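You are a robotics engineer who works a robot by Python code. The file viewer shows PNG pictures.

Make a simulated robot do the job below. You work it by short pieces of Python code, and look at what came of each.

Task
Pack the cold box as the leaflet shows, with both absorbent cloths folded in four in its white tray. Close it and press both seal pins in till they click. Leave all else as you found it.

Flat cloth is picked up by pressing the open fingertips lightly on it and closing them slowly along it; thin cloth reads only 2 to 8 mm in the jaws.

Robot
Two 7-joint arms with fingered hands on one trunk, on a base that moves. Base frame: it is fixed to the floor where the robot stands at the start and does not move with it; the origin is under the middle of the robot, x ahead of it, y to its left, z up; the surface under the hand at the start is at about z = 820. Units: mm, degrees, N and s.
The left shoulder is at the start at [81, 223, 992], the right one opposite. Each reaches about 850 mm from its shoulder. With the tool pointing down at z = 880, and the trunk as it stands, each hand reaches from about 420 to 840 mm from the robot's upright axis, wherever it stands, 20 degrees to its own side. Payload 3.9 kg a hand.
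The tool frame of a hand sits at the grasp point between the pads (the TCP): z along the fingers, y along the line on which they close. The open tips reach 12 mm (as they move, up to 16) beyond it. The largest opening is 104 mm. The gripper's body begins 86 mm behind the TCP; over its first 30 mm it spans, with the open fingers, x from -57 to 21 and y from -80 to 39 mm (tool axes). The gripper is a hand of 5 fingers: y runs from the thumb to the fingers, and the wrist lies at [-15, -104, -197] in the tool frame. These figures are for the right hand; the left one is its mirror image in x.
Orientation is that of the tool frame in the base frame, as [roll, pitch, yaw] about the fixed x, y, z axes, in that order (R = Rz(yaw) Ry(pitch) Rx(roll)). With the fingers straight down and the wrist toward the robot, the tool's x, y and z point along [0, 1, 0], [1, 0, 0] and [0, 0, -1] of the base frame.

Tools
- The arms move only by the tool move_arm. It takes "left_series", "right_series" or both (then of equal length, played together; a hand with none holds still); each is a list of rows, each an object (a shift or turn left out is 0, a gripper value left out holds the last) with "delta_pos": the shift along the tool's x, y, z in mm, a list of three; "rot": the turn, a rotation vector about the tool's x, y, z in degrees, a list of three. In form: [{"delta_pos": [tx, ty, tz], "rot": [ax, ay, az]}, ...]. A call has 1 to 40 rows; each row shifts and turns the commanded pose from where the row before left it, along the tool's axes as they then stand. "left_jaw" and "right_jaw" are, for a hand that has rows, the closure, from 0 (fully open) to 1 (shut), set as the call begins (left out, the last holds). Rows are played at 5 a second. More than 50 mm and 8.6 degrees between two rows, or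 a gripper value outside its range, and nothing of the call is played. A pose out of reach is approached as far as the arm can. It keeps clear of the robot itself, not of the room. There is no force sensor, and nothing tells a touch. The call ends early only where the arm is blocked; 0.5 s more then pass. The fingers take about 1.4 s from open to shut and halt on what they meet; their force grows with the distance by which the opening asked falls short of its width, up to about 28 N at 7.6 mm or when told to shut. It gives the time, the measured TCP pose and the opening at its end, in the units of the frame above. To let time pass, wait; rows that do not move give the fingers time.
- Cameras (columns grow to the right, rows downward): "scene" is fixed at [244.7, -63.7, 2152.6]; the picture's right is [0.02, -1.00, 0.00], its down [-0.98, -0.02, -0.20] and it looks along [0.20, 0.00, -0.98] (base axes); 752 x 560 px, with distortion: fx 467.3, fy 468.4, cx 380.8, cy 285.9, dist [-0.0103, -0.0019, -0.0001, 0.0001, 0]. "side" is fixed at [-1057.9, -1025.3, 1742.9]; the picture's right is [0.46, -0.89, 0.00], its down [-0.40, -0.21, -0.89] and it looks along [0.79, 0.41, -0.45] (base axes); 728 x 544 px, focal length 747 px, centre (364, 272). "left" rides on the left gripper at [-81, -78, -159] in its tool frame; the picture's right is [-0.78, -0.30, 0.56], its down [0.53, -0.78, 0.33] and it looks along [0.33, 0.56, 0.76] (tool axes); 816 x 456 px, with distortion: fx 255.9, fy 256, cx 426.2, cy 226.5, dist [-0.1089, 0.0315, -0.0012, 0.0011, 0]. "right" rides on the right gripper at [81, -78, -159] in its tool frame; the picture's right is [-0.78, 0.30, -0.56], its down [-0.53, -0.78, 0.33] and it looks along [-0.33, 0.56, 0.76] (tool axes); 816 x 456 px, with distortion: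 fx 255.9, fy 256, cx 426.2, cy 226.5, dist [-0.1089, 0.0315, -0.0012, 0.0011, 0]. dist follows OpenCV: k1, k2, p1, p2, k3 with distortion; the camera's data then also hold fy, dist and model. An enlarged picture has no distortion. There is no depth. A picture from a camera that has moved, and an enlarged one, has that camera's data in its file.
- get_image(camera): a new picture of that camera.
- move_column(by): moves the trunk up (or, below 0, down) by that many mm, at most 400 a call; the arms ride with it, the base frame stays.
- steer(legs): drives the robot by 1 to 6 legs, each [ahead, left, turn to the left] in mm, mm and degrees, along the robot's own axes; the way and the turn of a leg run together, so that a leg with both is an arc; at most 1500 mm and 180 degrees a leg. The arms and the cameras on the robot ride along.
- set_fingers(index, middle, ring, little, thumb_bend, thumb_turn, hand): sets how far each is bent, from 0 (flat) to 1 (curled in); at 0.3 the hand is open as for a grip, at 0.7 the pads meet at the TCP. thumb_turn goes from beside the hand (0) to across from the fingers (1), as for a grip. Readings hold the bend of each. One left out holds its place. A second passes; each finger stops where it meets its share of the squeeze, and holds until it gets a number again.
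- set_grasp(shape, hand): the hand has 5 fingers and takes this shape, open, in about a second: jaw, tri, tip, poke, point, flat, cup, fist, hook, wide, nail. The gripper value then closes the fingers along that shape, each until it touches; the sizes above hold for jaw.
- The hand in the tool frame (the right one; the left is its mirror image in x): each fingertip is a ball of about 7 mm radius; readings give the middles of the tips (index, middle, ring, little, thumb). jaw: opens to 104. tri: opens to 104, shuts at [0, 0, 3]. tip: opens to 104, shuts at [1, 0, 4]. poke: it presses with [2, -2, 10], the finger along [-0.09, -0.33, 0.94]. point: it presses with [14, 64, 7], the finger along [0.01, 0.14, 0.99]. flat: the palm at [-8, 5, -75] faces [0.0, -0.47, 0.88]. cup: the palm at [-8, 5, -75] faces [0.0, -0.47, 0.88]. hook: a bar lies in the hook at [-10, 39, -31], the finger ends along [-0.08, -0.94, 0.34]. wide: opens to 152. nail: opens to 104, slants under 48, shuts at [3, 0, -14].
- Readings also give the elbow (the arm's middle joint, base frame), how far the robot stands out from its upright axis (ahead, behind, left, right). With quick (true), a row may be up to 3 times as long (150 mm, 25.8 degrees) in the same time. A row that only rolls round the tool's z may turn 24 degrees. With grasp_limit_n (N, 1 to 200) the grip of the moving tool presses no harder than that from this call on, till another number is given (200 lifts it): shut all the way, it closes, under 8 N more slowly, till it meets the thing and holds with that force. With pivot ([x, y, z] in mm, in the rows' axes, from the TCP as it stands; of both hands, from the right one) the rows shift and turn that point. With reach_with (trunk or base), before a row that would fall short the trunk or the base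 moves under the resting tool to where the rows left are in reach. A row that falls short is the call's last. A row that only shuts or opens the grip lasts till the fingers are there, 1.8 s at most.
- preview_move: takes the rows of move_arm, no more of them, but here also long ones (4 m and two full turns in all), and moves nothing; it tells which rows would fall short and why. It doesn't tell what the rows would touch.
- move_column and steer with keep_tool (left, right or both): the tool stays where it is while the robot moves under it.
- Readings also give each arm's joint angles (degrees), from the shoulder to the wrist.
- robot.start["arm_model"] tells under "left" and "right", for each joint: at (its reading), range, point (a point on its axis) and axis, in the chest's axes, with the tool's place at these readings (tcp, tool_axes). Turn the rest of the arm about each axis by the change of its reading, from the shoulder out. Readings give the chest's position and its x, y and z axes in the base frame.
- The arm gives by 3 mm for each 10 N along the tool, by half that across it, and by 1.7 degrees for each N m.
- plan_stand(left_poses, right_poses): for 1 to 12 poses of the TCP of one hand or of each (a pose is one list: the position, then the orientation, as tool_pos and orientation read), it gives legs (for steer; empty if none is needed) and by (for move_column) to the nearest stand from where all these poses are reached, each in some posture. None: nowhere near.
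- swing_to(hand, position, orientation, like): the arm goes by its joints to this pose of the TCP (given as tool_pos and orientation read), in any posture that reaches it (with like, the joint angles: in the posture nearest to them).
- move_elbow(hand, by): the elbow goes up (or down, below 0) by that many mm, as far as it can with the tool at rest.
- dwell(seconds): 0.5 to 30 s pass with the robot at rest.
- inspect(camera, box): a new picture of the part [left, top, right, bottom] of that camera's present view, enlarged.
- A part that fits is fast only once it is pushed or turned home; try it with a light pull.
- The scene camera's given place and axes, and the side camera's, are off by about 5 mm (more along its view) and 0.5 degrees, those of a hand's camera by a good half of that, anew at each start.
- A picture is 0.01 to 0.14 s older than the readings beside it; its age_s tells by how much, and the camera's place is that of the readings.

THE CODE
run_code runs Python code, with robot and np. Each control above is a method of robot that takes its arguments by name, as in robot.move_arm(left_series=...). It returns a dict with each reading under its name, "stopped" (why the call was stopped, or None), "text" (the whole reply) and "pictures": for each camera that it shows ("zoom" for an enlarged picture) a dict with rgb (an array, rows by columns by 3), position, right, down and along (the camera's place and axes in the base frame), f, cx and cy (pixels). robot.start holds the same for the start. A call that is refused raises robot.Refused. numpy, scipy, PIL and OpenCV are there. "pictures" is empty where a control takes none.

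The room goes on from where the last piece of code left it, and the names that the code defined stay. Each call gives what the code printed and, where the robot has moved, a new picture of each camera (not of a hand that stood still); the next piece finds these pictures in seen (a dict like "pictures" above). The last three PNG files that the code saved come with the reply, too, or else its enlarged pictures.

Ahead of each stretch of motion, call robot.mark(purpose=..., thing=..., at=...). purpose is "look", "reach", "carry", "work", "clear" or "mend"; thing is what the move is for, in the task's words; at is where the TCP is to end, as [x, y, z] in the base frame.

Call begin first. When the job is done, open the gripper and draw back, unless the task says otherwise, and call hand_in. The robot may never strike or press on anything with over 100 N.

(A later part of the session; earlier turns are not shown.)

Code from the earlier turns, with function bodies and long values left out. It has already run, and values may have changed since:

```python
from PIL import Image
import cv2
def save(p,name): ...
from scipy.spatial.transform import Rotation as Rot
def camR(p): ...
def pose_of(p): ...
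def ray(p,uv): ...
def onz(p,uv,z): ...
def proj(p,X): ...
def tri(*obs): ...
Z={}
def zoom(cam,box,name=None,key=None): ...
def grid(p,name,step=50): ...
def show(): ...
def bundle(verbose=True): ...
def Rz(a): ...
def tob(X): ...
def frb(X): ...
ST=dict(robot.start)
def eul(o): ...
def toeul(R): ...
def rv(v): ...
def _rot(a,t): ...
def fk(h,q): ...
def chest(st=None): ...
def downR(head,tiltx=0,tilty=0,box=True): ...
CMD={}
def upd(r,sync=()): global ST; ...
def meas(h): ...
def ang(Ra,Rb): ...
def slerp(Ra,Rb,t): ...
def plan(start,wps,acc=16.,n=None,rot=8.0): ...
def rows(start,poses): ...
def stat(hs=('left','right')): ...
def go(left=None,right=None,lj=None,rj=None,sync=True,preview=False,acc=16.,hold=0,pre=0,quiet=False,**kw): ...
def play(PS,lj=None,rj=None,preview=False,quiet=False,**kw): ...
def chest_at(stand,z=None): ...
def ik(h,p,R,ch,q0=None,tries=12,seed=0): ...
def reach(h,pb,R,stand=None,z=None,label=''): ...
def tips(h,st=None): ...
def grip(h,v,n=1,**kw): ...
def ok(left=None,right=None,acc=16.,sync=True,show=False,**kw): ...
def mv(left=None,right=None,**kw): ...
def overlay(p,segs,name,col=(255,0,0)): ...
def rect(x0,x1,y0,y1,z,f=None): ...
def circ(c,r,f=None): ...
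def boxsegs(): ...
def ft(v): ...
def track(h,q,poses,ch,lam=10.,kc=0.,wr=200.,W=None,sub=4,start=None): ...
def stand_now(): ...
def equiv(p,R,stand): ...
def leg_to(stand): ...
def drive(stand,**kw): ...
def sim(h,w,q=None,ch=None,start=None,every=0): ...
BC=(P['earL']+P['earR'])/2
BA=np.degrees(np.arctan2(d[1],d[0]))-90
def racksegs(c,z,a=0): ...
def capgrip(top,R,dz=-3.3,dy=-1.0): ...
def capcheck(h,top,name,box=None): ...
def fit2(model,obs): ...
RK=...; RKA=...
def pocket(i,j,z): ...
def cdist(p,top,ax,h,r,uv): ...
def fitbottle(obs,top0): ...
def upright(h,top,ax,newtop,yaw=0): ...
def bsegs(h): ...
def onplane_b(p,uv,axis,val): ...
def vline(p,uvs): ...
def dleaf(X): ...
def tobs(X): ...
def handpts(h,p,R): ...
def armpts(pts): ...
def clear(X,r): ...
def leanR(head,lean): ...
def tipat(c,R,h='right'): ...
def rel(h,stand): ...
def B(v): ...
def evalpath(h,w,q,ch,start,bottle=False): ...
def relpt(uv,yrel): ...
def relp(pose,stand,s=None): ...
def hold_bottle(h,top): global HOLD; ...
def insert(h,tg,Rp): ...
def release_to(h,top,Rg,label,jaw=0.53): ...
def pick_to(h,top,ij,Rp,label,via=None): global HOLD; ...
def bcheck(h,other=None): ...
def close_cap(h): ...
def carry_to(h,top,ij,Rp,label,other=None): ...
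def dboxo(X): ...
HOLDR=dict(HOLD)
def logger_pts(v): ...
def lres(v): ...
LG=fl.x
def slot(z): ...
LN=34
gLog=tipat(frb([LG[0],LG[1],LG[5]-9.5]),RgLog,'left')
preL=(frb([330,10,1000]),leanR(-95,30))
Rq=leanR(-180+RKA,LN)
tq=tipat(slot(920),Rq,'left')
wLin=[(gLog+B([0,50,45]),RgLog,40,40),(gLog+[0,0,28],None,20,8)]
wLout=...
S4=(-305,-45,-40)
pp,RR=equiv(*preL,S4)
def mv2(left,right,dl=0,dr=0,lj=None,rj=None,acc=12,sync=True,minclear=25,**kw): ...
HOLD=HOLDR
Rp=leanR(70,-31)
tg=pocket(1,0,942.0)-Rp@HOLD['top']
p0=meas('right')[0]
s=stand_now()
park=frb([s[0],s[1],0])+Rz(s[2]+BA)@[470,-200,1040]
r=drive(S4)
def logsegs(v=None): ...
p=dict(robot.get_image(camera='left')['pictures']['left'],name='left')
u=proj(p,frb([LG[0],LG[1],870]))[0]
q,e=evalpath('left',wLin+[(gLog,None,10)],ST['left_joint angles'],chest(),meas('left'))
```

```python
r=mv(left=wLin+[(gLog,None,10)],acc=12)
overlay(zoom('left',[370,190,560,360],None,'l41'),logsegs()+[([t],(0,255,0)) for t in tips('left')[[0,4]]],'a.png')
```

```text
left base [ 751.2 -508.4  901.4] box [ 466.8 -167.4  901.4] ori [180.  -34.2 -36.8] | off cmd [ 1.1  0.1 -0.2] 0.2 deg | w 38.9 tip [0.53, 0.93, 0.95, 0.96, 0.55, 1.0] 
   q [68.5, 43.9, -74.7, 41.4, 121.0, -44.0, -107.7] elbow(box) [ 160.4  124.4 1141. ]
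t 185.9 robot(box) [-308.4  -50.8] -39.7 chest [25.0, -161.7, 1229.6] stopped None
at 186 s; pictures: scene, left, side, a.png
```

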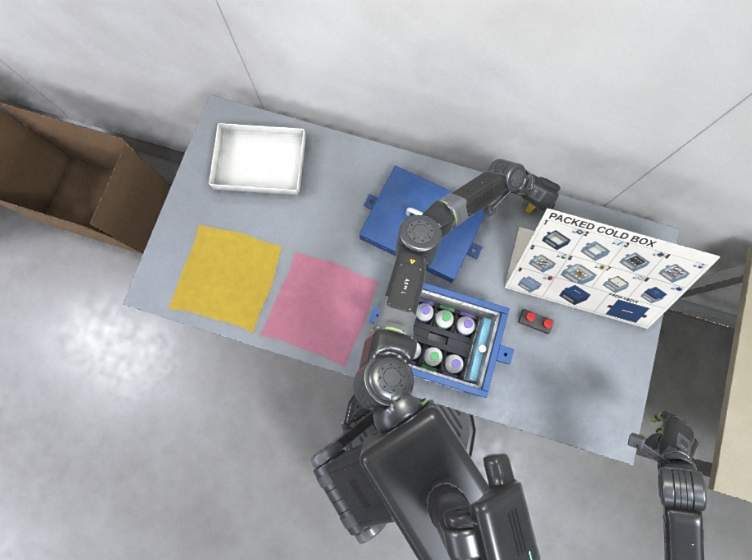

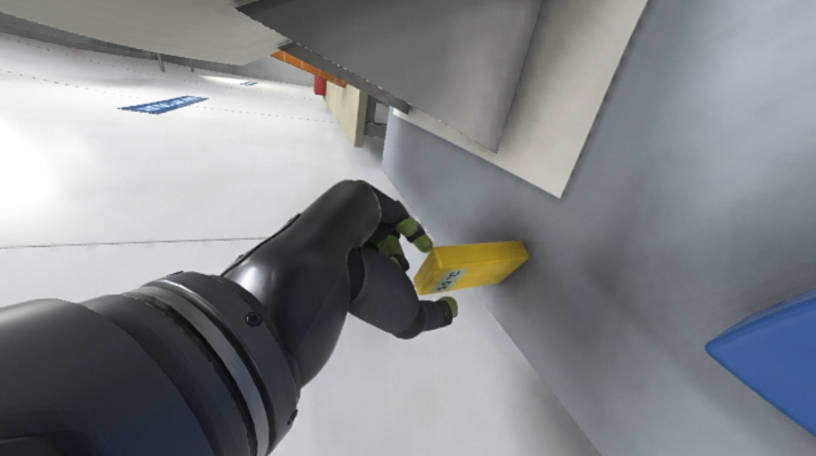

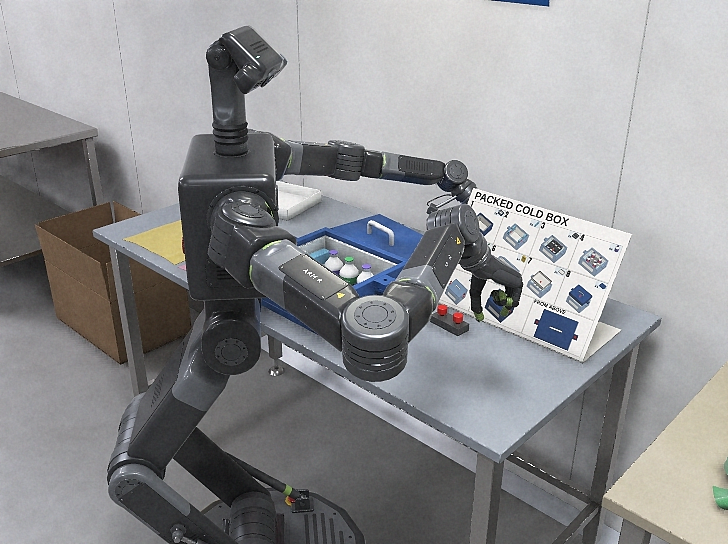

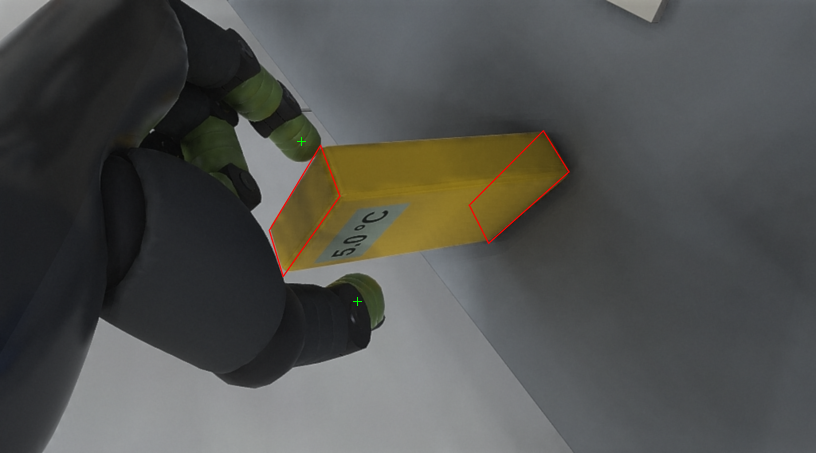

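```python
r=grip('left',1,grasp_limit_n=12);ft_=np.array(ST['left_fingertips']);assert 20<ft_[0,1]-ft_[4,1]<33
p,R=meas('left');f,l,t,H=logger_pts(LG)
LH=dict(c=R.T@(f(0,0,H)-p),R=R.T@Rz(BA+LG[2]));print(LH['c']);LH['c'][1]=(ft_[0,1]+ft_[4,1])/2+0.8
tq=slot(929.4)-Rq@LH['c'];print(tob(tq))
wLout=[(p+[0,0,25],None,12,10),(p+B([-10,90,70]),None,40,50),(frb([220,20,1065]),leanR(-140,LN),48,100),(tq+[0,0,140],Rq,48,25),(tq+[0,0,50],None,20)]
robot.mark(purpose='carry',thing='temperature logger',at=tq.round().tolist())
r=mv(left=wLout,acc=12);print(np.array(r['left_fingertips'])[[0,4]].tolist())
def lsegs():
    p,R=meas('left');g=lambda w:p+R@(LH['c']+LH['R']@np.array(w,float));print('logger top',tob(g([0,0,0])),'foot',tob(g([0,0,-86])))
    return [(rect(-l,l,-t,t,0,g),(0,255,0)),(rect(-l,l,-t,t,-86,g),(0,255,0))]
segs=racksegs(RK,887.5,RKA)+lsegs()
overlay(zoom('left',[380,180,580,350],None,'l42'),segs,'a.png');overlay(zoom('scene',[400,305,480,365],None,'bo'),segs,'b.png')
```

```text
left w 9.9 [0.65, 0.97, 0.99, 1.0, 0.64, 1.0] [[-0.9, 10.9, 4.4], [8.4, -2.5, -52.6], [24.8, -7.2, -60.9], [36.2, -6.6, -65.6], [-0.2, -16.2, 2.9]] pos [751.0, -508.0, 901.5] None t 187.6
[ 4.5  0.7 -4.7]
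[ -3.4  -0.3 923. ]
left base [ 344.6 -218.9  973.6] box [ -4.3  -2.2 973.6] ori [ 179.8  -33.8 -106.7] | off cmd [-1.4 -1.6  0.6] 0.3 deg | w 10.1 tip [0.66, 1.0, 1.0, 1.0, 0.64, 1.0] 
   q [62.5, 97.5, -84.2, 136.7, 127.6, -58.3, -133.8] elbow(box) [  39.4  373.6 1242. ]
t 192.9 robot(box) [-308.4  -50.8] -39.7 chest [24.0, -159.9, 1229.2] stopped None
[[-0.9, 10.9, 4.4], [-0.2, -16.2, 2.9]]
logger top [ -2.4  -3.4 980. ] foot [ -2.7  -2.9 894. ]
at 193 s; pictures: scene, left, side, a.png, b.png
```

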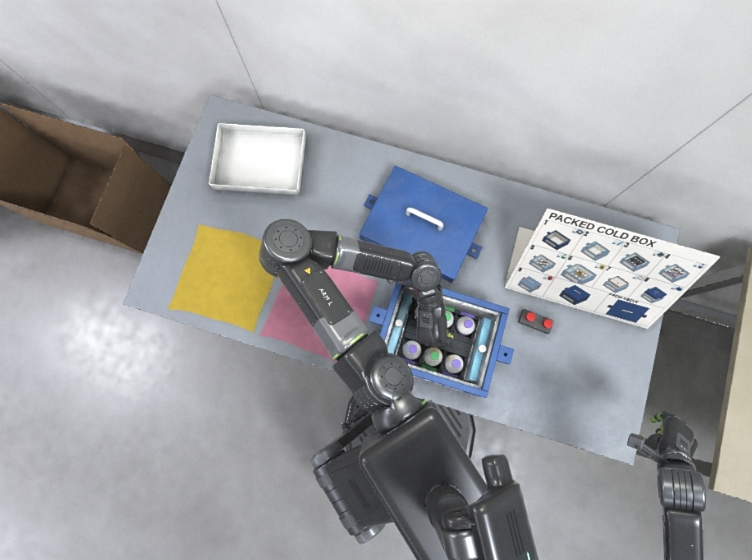

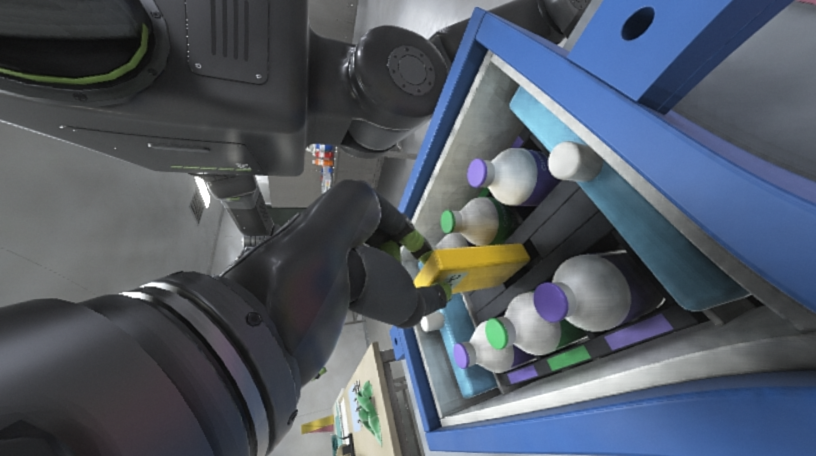

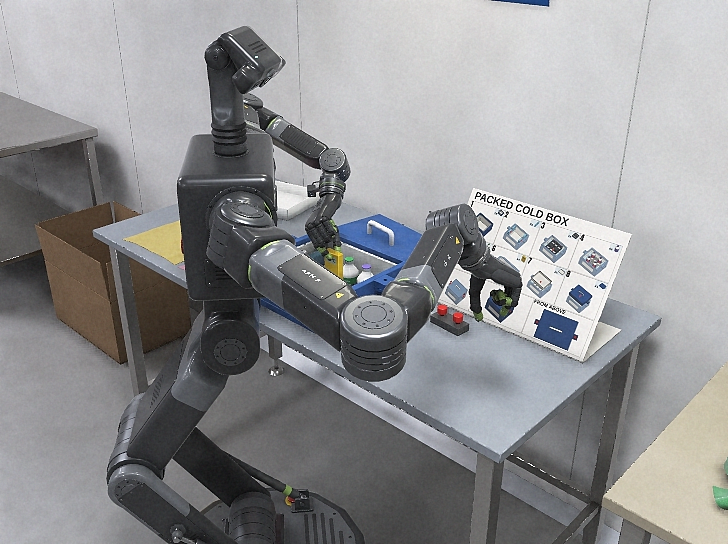

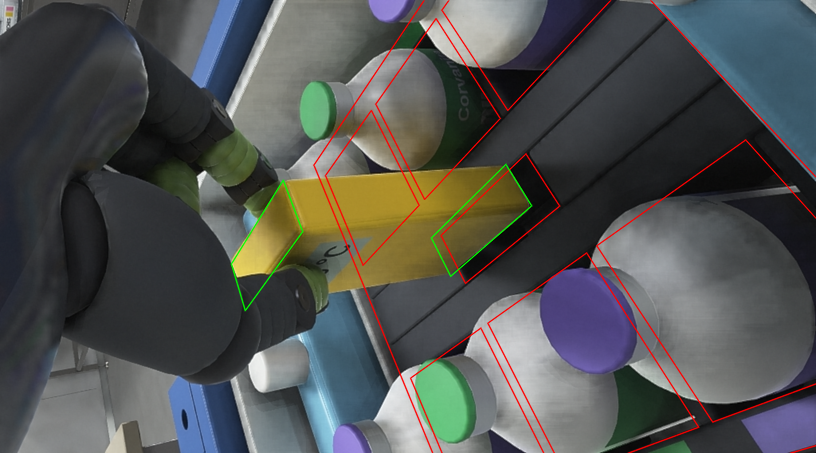

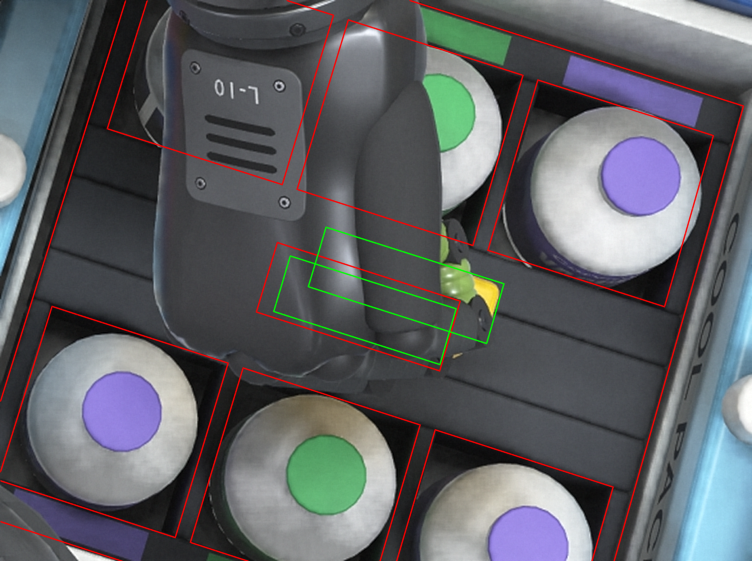

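```python
r=mv(left=[(tq+[0,0,46],Rq,4,2),(tq+[0,0,38],None,6,3),(tq+[0,0,8],None,12,3),(tq,None,6)]);print(np.array(r['left_fingertips'])[[0,4]].tolist())
segs=racksegs(RK,887.5,RKA)+lsegs()
overlay(zoom('left',[380,180,580,350],None,'l42'),segs,'a.png')
```

```text
left base [ 346.7 -217.4  923.4] box [ -2.7  -0.2 923.4] ori [-180.   -34.3 -106.8] | off cmd [ 0.7 -0.1  0.4] 0.3 deg | w 10.1 tip [0.66, 1.0, 1.0, 1.0, 0.64, 1.0] 
   q [57.1, 94.0, -89.6, 132.6, 124.1, -51.9, -140.4] elbow(box) [  53.9  363.2 1231. ]
t 194.7 robot(box) [-308.4  -50.8] -39.7 chest [24.0, -159.9, 1229.3] stopped None
[[-0.9, 10.9, 4.4], [-0.2, -16.2, 2.9]]
logger top [ -0.8  -1.3 929.8] foot [ -0.8  -1.6 843.8]
at 195 s; pictures: scene, left, side, a.png
```

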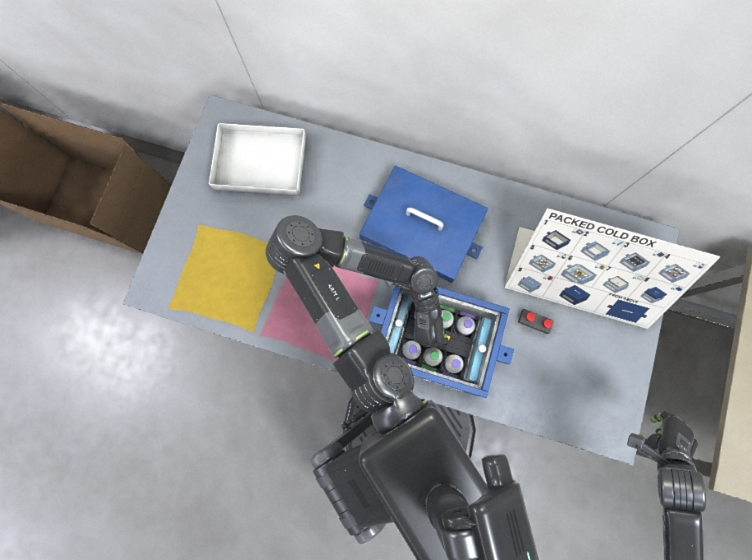

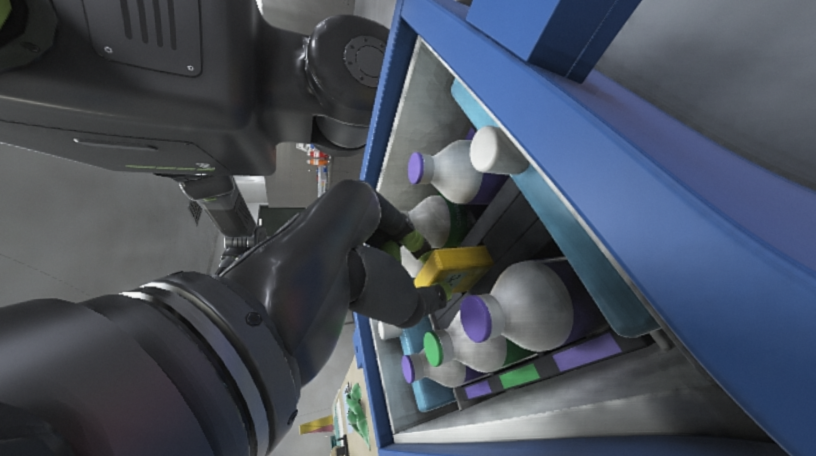

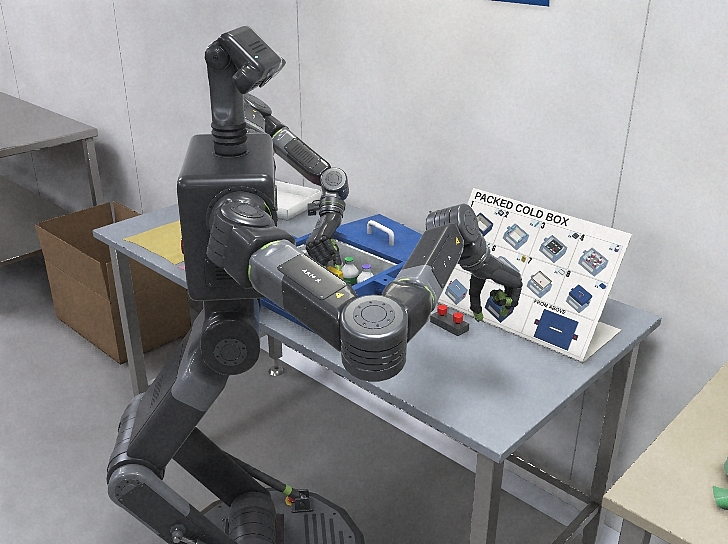

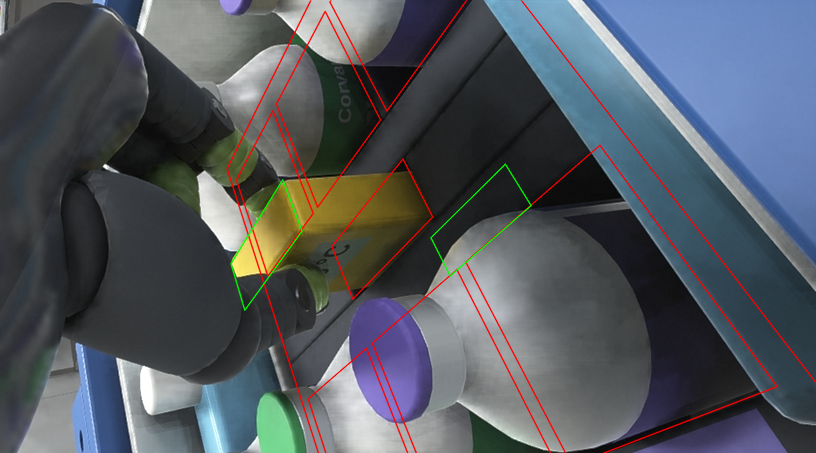

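```python
p0=meas('left')[0];s=stand_now()
park=frb([s[0],s[1],0])+Rz(s[2]+BA)@[420,260,1020]
wl=[(p0+[0,0,25],None,14,8),(p0+[0,0,100],None,40,40),(park+B([20,0,10]),downR(s[2]-25),48)]
sim('left',wl,every=4)
assert ok(left=wl)
robot.mark(purpose='clear',thing='temperature logger',at=park.round().tolist())
grip('left',0.74)
r=mv(left=wl)
S5=(-420,480,0)
robot.mark(purpose='reach',thing='yellow cloth',at=frb([-110,735,835]).round().tolist())
r=drive(S5)
zoom('scene',[380,275,500,395],'a.png','s50');zoom('scene',[160,210,400,390],'b.png','sCl5');zoom('left',[350,100,816,456],'c.png','l50')
```

```text
sim left 0 [  58.   94.  -88.  133.  124.  -53. -139.] elb [  52.  368. 1231.] wr [ 103.   97. 1104.] err 0.0
 sim left 4 [  67.  100.  -77.  137.  134.  -60. -121.] elb [  29.  385. 1247.] wr [ 113.   99. 1192.] err 0.0
 sim left 8 [ 65.  97. -74. 133. 128. -46. -89.] elb [  41.  376. 1243.] wr [ 130.   91. 1195.] err 0.0
 sim left 12 [ 65.  91. -70. 130. 103. -41. -38.] elb [  68.  354. 1227.] wr [ 140.   60. 1205.] err 0.0
 sim left 16 [ 69.  79. -68. 124.  78. -54.  10.] elb [ 109.  306. 1205.] wr [ 158.    8. 1221.] err 0.1
 sim left 19 [ 71.  73. -68. 120.  73. -61.  24.] elb [ 126.  280. 1198.] wr [ 170.  -18. 1227.] err 0.1
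  max err 0.1 min elbow z 1198 min margin [99. 47. 59.  6. 30. 53. 33.]
left w 28.8 [0.59, 0.94, 0.95, 0.97, 0.6, 1.0] [[-0.7, 21.6, 4.1], [8.8, -4.2, -47.2], [24.9, -7.8, -56.2], [37.1, -8.3, -62.6], [0.0, -22.0, 2.7]] pos [346.7, -217.4, 923.8] None t 196.4
left base [ 509.5 -388.2 1029.4] box [ 201.2 -119.  1029.4] ori [180.    0.    9.2] | off cmd [ 0.3 -0.3 -0.6] 0.0 deg | w 28.8 tip [0.59, 0.93, 0.95, 0.96, 0.6, 1.0] 
   q [70.9, 73.9, -68.1, 120.3, 72.9, -60.7, 23.5] elbow(box) [ 123.7  280.3 1201. ]
t 201.3 robot(box) [-308.4  -50.8] -39.7 chest [24.4, -160.8, 1230.2] stopped None
leg [-290.8, 470.8, 39.7]
{}
left base [ 577.9  505.  1029.4] box [  18.7  758.  1029.4] ori [179.9   0.   48.6] | off cmd [0. 0. 0.] 0.0 deg | w 28.8 tip [0.59, 0.93, 0.95, 0.96, 0.6, 1.0] 
   q [70.9, 74.0, -68.1, 120.5, 72.8, -60.7, 23.6] elbow(box) [-294.5 1017.2 1201. ]
right base [ 477.6   41.  1040.7] box [  51.3  284.4 1040.7] ori [-179.6    0.3   88.1] | off cmd [0. 0. 0.] 0.0 deg | w 36.7 tip [0.55, 0.93, 0.95, 0.96, 0.55, 1.0] 
   q [74.0, 56.1, -68.1, 118.1, 59.5, -75.3, 45.9] elbow(box) [-214.6   -0.7 1181. ]
t 205.0 robot(box) [-419.5  484.8] -0.5 chest [59.5, 372.2, 1230.2] stopped None
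at 205 s; pictures: scene, right, left, side, a.png, b.png, c.png
```

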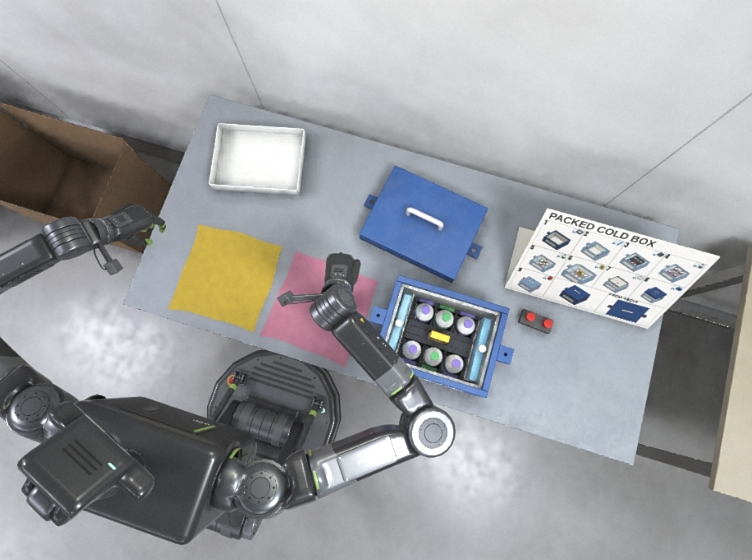

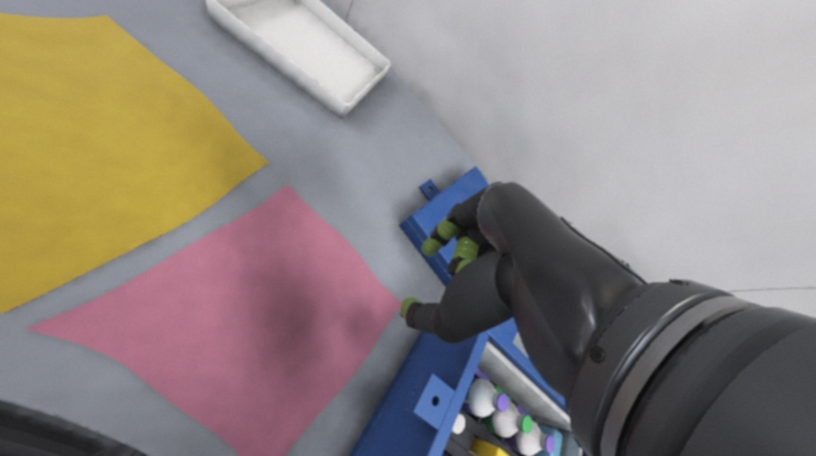

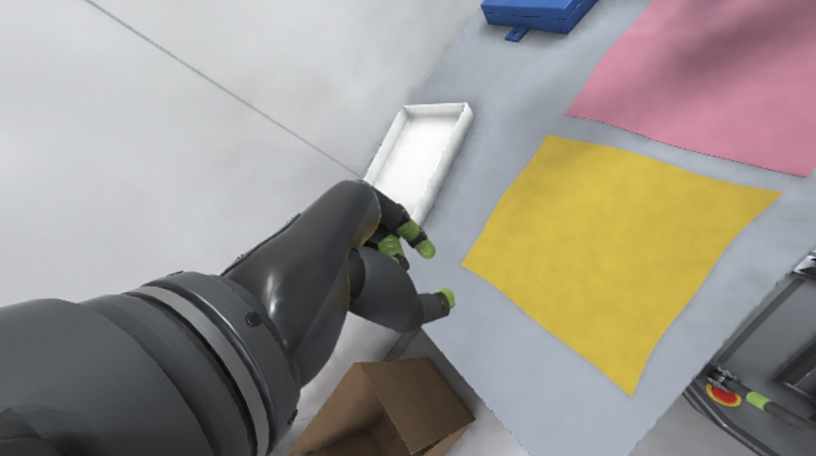

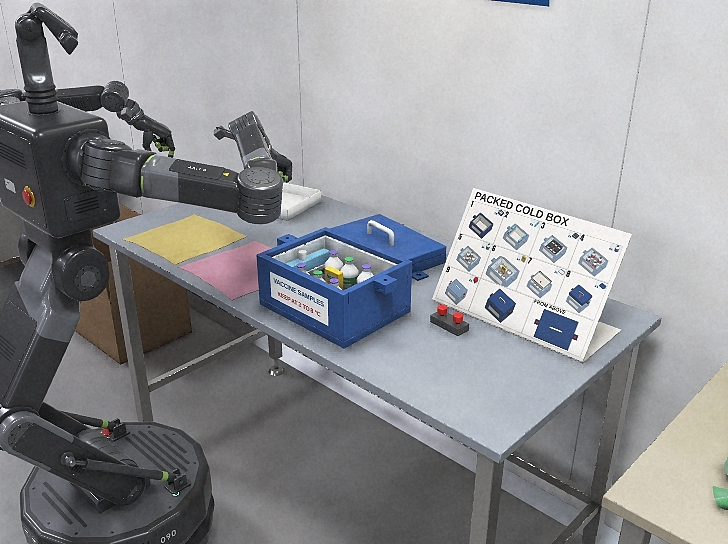

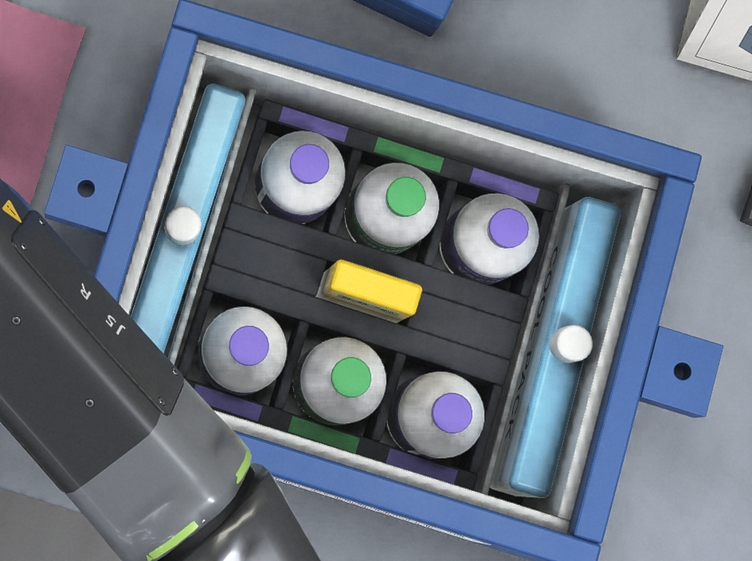

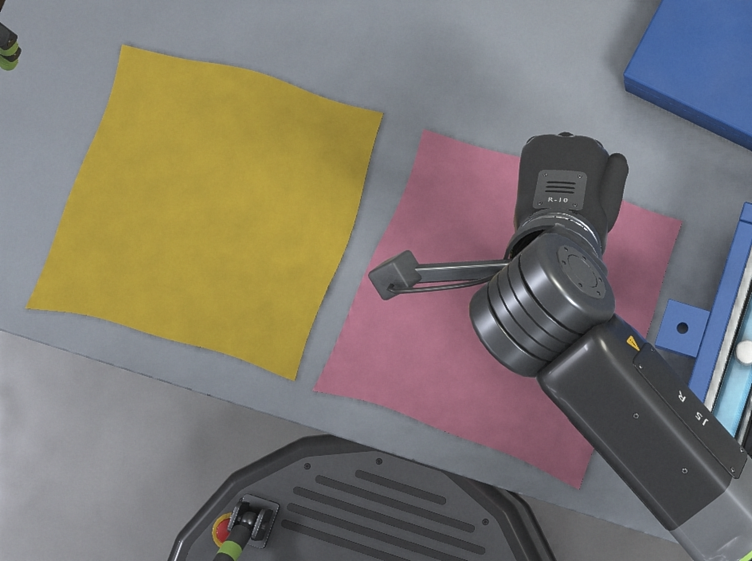

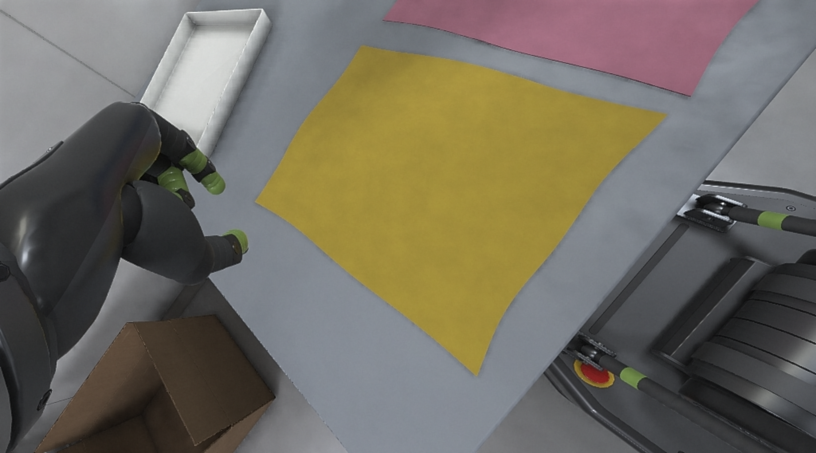

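```python
def topview(p,x0,x1,y0,y1,z=823,s=2.,name=None,step=50,marks=()):
    xs=x1-(np.arange(int((x1-x0)*s))+.5)/s;ys=y1-(np.arange(int((y1-y0)*s))+.5)/s
    X,Y=np.meshgrid(xs,ys,indexing='ij');W=np.stack([X,Y,np.full_like(X,z)],-1).reshape(-1,3)@Rz(BA).T+[BC[0],BC[1],0]
    U=proj(p,W).reshape(*X.shape,2).astype(np.float32);im=cv2.remap(p['rgb'],U[...,0],U[...,1],cv2.INTER_CUBIC);raw=im.copy()
    for x in range(int(np.ceil(x0/step))*step,x1,step):
        for y in range(int(np.ceil(y0/step))*step,y1,step):
            cv2.drawMarker(im,(int((y1-y)*s),int((x1-x)*s)),(0,0,0),cv2.MARKER_CROSS,6,1)
        cv2.putText(im,str(x),(2,int((x1-x)*s)+4),0,0.4,(255,255,255),1)
    for y in range(int(np.ceil(y0/step))*step,y1,step): cv2.putText(im,str(y),(int((y1-y)*s)-12,12),0,0.4,(255,255,255),1)
    for m in marks: cv2.circle(im,(int((y1-m[1])*s),int((x1-m[0])*s)),int(7*s),(255,0,0),1)
    if name: Image.fromarray(im).save(name)
    return raw,(x1,y1,s)
def cmask(raw,col):
    H=cv2.cvtColor(cv2.GaussianBlur(raw,(3,3),0),cv2.COLOR_RGB2HSV).astype(int)
    m=((H[...,0]>17)&(H[...,0]<31)&(H[...,1]>95)) if col=='y' else (((H[...,0]>155)|(H[...,0]<2))&(H[...,1]>50))
    return cv2.morphologyEx(m.astype(np.uint8),cv2.MORPH_OPEN,np.ones((3,3),np.uint8))
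def outline(tv,col,eps=3):
    raw,(x1,y1,s)=tv;cs,_=cv2.findContours(cmask(raw,col),cv2.RETR_EXTERNAL,cv2.CHAIN_APPROX_NONE);c=max(cs,key=cv2.contourArea)
    a=cv2.approxPolyDP(c,eps*s,True)[:,0];print(col,'area %.0f (%.2f of flat)'%(cv2.contourArea(c)/s/s,cv2.contourArea(c)/s/s/260**2),[(round(x1-(v+.5)/s),round(y1-(u+.5)/s)) for u,v in a])
    return np.array([(x1-(v+.5)/s,y1-(u+.5)/s) for u,v in c[:,0]])
tv=topview(Z['sCl5'],-190,170,180,800,name='a.png',s=1.6);cy=outline(tv,'y',1.5);cpk=outline(topview(Z['sCl3'],-190,170,180,800),'p',1.5)
tv=topview(Z['l50'],-190,170,460,800,name='b.png');outline(tv,'y',1.5)
for nm,a,b in[('yNL',(27,308),(478,377)),('yNR',(296,381),(668,116)),('yFL',(121,44),(256,202)),('yFR',(383,113),(363,46))]:
    X,e=tri((Z['sCl5'],a),(Z['l50'],b));print(nm,tob(X),e)
```

```text
y area 66676 (0.99 of flat) [(118, 764), (60, 756), (2, 758), (-92, 755), (-143, 757), (-134, 711), (-132, 680), (-132, 622), (-129, 553), (-133, 498), (-90, 501), (-12, 495), (20, 495), (127, 505), (125, 567), (130, 616), (130, 645), (122, 700)]
p area 65457 (0.97 of flat) [(124, 462), (62, 460), (-18, 470), (-80, 472), (-137, 479), (-132, 434), (-132, 405), (-138, 340), (-139, 292), (-150, 221), (-80, 216), (-79, 222), (-83, 235), (-64, 249), (-59, 250), (-43, 237), (-34, 214), (-37, 210), (-36, 208), (2, 204), (111, 204), (114, 259), (124, 318), (126, 342), (123, 409)]
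y area 66716 (0.99 of flat) [(118, 763), (57, 756), (-46, 758), (-103, 756), (-144, 758), (-135, 716), (-132, 686), (-133, 630), (-129, 559), (-134, 499), (-83, 501), (13, 496), (82, 503), (124, 505), (127, 507), (125, 561), (130, 617), (130, 644), (122, 700)]
yNL [-145.2  758.1  819.7] [1.2 1.2]
yNR [-135.1  497.5  818.9] [1. 1.]
yFL [117.8 765.1 822.4] [1.1 1.1]
yFR [127.4 504.8 820. ] [1.1 1.1]
at 205 s; pictures: a.png, b.png
```

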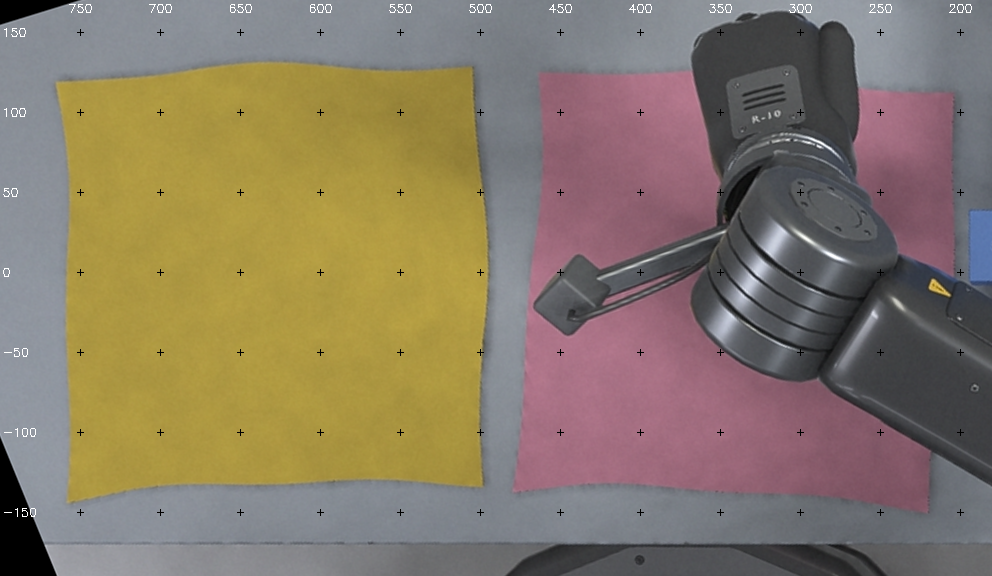

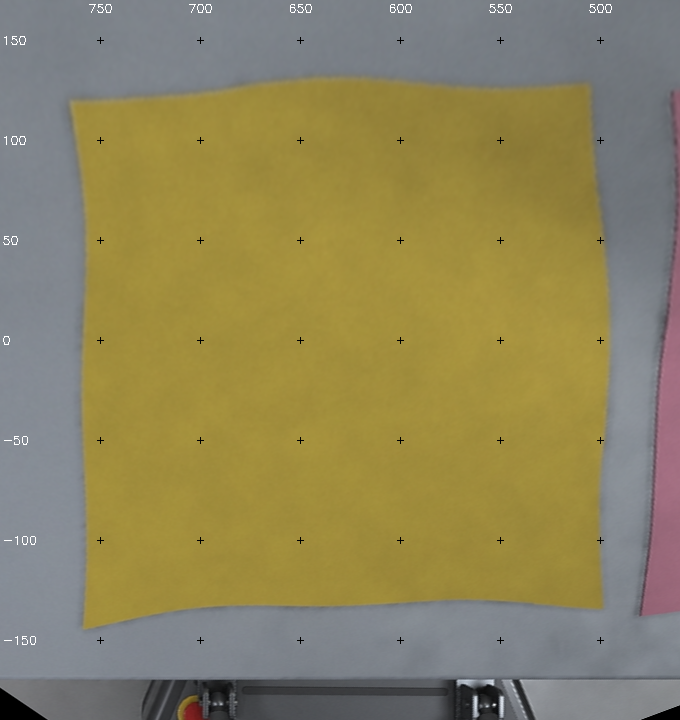

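```python
def Ryb(a): return Rz(BA)@Rot.from_euler('y',a,degrees=True).as_matrix()@Rz(-BA)
def Rxb(a): return Rz(BA)@Rot.from_euler('x',a,degrees=True).as_matrix()@Rz(-BA)
def dirb(a): return np.array([np.cos(np.radians(a)),np.sin(np.radians(a)),0])
def ball(pb,R,h): return tipat(frb(pb),R,h)
ZB=828.0
def foldposes(h,a,b,R0,Rot_,hgt=85,n=12,zend=13,v=22):
    w=[]
    for k in range(1,n+1):
        t=np.pi*k/n;f=(1-np.cos(t))/2;p=np.array(a,float)+(np.array(b,float)-a)*f;p[2]=ZB+hgt*np.sin(t)+zend*k/n
        R=Rot_(k/n)@R0;w.append((ball(p,R,h),R,v,12))
    return w
Y={}
for h,c,hd,ln,tgt in(('left',(-144,758),-45,20,(84,731)),('right',(-134,498),45,-20,(93,535))):
    R0=leanR(hd,ln);m=np.array([*c,ZB])+28*dirb(hd);Y[h]=dict(R=R0,m=m,m2=m+17*dirb(hd),t=np.array([*tgt,ZB]))
    p=ball(m,R0,h);Y[h]['app']=[(p+[0,0,60],R0,45,40),(p+[0,0,12],None,20,4),(p,None,6)]
    Y[h]['fold']=foldposes(h,Y[h]['m2'],Y[h]['t'],R0,lambda f:Ryb(55*f))
    q,e=evalpath(h,Y[h]['app'],ST[h+'_joint angles'],chest(),meas(h));o=sim(h,[],q=q,start=e) if 0 else None
    o=sim(h,Y[h]['fold'],q=q,start=(ball(Y[h]['m2'],R0,h),R0),every=6)
    X,r_=handpts(h,*Y[h]['fold'][-1][:2]);print((X[:,2]-r_-822).round())
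print(ok(left=Y['left']['app']+Y['left']['fold'],right=Y['right']['app']+Y['right']['fold']))
```

```text
n 11 hand 515 arm 613 bottle 0 err 0.1 margins [100.  64.  58.   0.  93.  55. 128.] minElbZ 1154 end q [ 38.  77. -89. 136.  -1. -46.  44.]
 sim left 0 [ 42.  74. -88. 136.   7. -49.  39.] elb [-327. 1020. 1148.] wr [-218.  762. 1033.] err 0.1
 sim left 6 [ 69.  63. -81. 115.  73. -66.   5.] elb [-244.  992. 1170.] wr [ -46.  764. 1141.] err 0.0
 sim left 12 [ 71.  32. -81.  54.  94. -83. -25.] elb [-127.  863. 1137.] wr [ 154.  766. 1076.] err 0.1
 sim left 14 [ 70.  22. -82.  35.  96. -87. -34.] elb [-109.  815. 1126.] wr [ 179.  766. 1044.] err 0.1
  max err 0.2 min elbow z 1126 min margin [ 98.  45.  59.   7.  68.  28. 133.]
[ -8.  16.  57.  46.  12.   9.  31.  51.  75.  99.  62. 109. 166. 184. 192.]
   n 14 hand 451 arm 446 bottle 0 err 0.1 margins [ 96.  39.  43.  12. 105.  22. 114.] minElbZ 1045 end q [  56.   16. -104.  120.    8.  -87.   58.]
 sim right 0 [  57.   14. -101.  117.   13.  -86.   57.] elb [-139.  200. 1051.] wr [-208.  494. 1033.] err 0.0
 sim right 6 [ 69.  14. -81.  98.  58. -80.  32.] elb [-105.  202. 1116.] wr [ -37.  497. 1141.] err 0.1
 sim right 12 [ 74. -19. -73.   7.  82. -80. -23.] elb [-112.  386. 1151.] wr [ 160.  498. 1077.] err 1.4
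 sim right 14 [ 71. -16. -78.  10.  90. -83. -22.] elb [-112.  373. 1132.] wr [ 155.  488. 1046.] err 35.8
  max err 35.8 min elbow z 1051 min margin [ 96.   4.  46.   5.  74.  29. 115.]
[ -8.  16.  57.  46.  12.   9.  31.  51.  75.  99.  62. 109. 166. 184. 192.]
PREVIEW 27 rows: right hand would fall short: row 26, 27 (row 26: the arm is stretched; short by 16.0 mm and 3.0 degrees; the last pose is in reach with the trunk moved by -200.0 mm; with reach_with the robot looks for a place from which the rows are in reach)
left fingertips at the last pose, as now bent (base frame): [[636.0, 444.0, 829.0], [667.0, 447.0, 877.0], [684.0, 454.0, 879.0], [698.0, 457.0, 881.0], [629.0, 478.0, 854.0]]
right fingertips at the last pose, as now bent (base frame): [[603.0, 285.0, 825.0], [624.0, 264.0, 877.0], [636.0, 249.0, 880.0], [644.0, 239.0, 881.0], [574.0, 256.0, 856.0]]
False
at 205 s; pictures: scene, side
```

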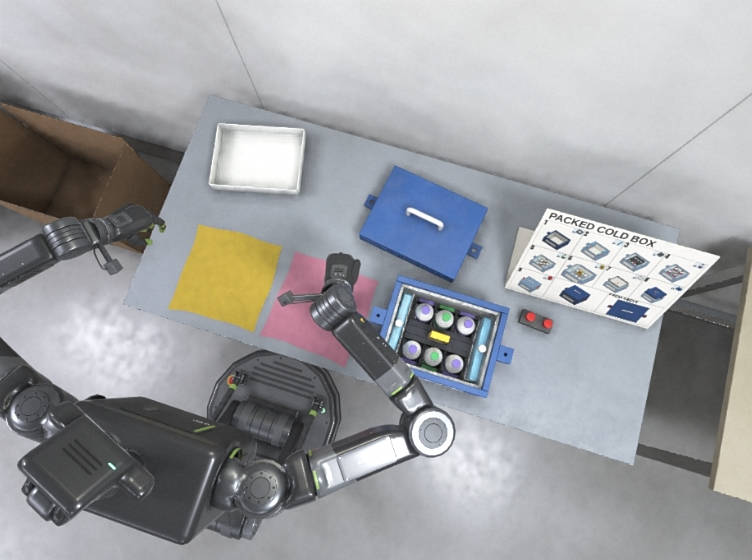

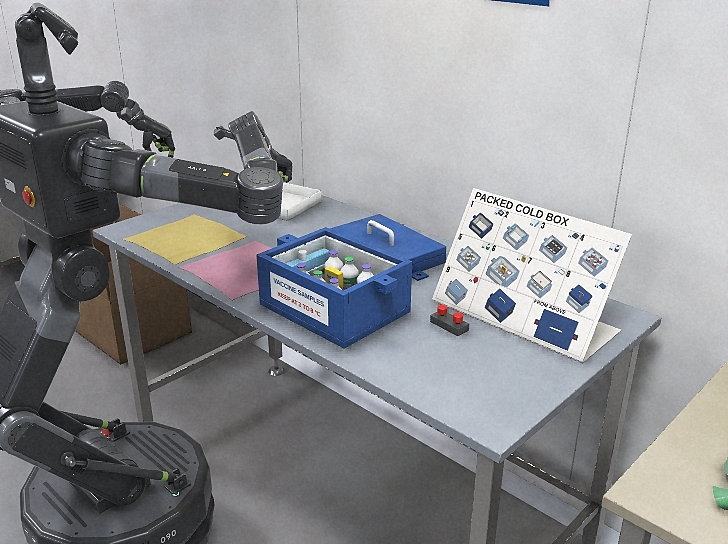

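```python
Y={}
for h,c,hd,ln,tgt in(('left',(-139,753),-52,25,(86,731)),('right',(-129,502),52,-25,(95,536))):
    R0=leanR(hd,ln);m=np.array([*c,ZB])+24*dirb(hd);Y[h]=dict(R=R0,m=m,m2=m+17*dirb(hd),t=np.array([*tgt,ZB]))
    p=ball(m,R0,h);Y[h]['app']=[(p+B([25,0,60]),R0,45,40),(p+[0,0,14],None,20,6),(p,None,5)]
    Y[h]['fold']=foldposes(h,Y[h]['m2'],Y[h]['t'],R0,lambda f:Ryb(42*f))
    q,e=evalpath(h,Y[h]['app'],ST[h+'_joint angles'],chest(),meas(h))
    o=sim(h,Y[h]['fold'],q=q,start=(ball(Y[h]['m2'],R0,h),R0))
assert ok(left=Y['left']['app']+Y['left']['fold'],right=Y['right']['app']+Y['right']['fold'])
robot.mark(purpose='reach',thing='yellow cloth',at=frb(Y['left']['m']).round().tolist())
r=mv(left=Y['left']['app'],right=Y['right']['app'],lj=0.67,rj=0.67)
for h in('left','right'): print(h,tobs(tips(h)[[0,4]]))
zoom('left',[370,190,560,360],'a.png');zoom('right',[290,190,480,360],'b.png');zoom('side',[110,195,230,285],'c.png')
```

```text
n 12 hand 513 arm 612 bottle 0 err 0.1 margins [100.  66.  58.   3.  93.  55. 133.] minElbZ 1152 end q [ 36.  77. -89. 136.  -6. -45.  39.]
 sim left 14 [ 68.  37. -81.  64.  91. -72. -30.] elb [-147.  890. 1129.] wr [ 123.  769. 1061.] err 0.1
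  max err 0.2 min elbow z 1129 min margin [100.  60.  59.   6.  73.  43. 138.]
   n 14 hand 451 arm 447 bottle 0 err 0.1 margins [ 96.  38.  41.  14. 105.  26. 120.] minElbZ 1043 end q [  56.   15. -106.  120.    5.  -86.   52.]
 sim right 14 [ 69.  -6. -76.  37.  77. -72. -16.] elb [-103.  314. 1114.] wr [ 132.  497. 1061.] err 0.1
  max err 0.1 min elbow z 1050 min margin [ 99.  17.  44.  25.  87.  30. 122.]
left base [431.6 521.2 832.7] box [-126.3  732.9  832.7] ori [179.9 -24.7  21.7] | off cmd [-1.5  0.1  1.3] 0.4 deg | w 34.5 tip [0.57, 0.93, 0.95, 0.96, 0.57, 1.0] 
   q [33.9, 77.2, -86.7, 136.7, -6.1, -44.1, 38.1] elbow(box) [-347.1 1022.8 1154. ]
right base [383.8 315.7 832.7] box [-115.1  522.2  832.7] ori [179.9  25.  125.7] | off cmd [-0.2  0.5  1.3] 0.2 deg | w 34.1 tip [0.57, 0.93, 0.95, 0.96, 0.57, 1.0] 
   q [55.8, 15.2, -105.6, 120.2, 5.0, -86.7, 52.1] elbow(box) [-143.8  193.6 1043. ]
t 208.1 robot(box) [-419.6  484.8] -0.5 chest [58.7, 373.3, 1230.0] stopped None
left [[-111.1  714.1  828.9]
 [-141.5  754.6  829.6]]
right [[ -99.5  540.6  829.1]
 [-129.6  501.9  829.8]]
at 208 s; pictures: scene, right, left, side, a.png, b.png, c.png
```

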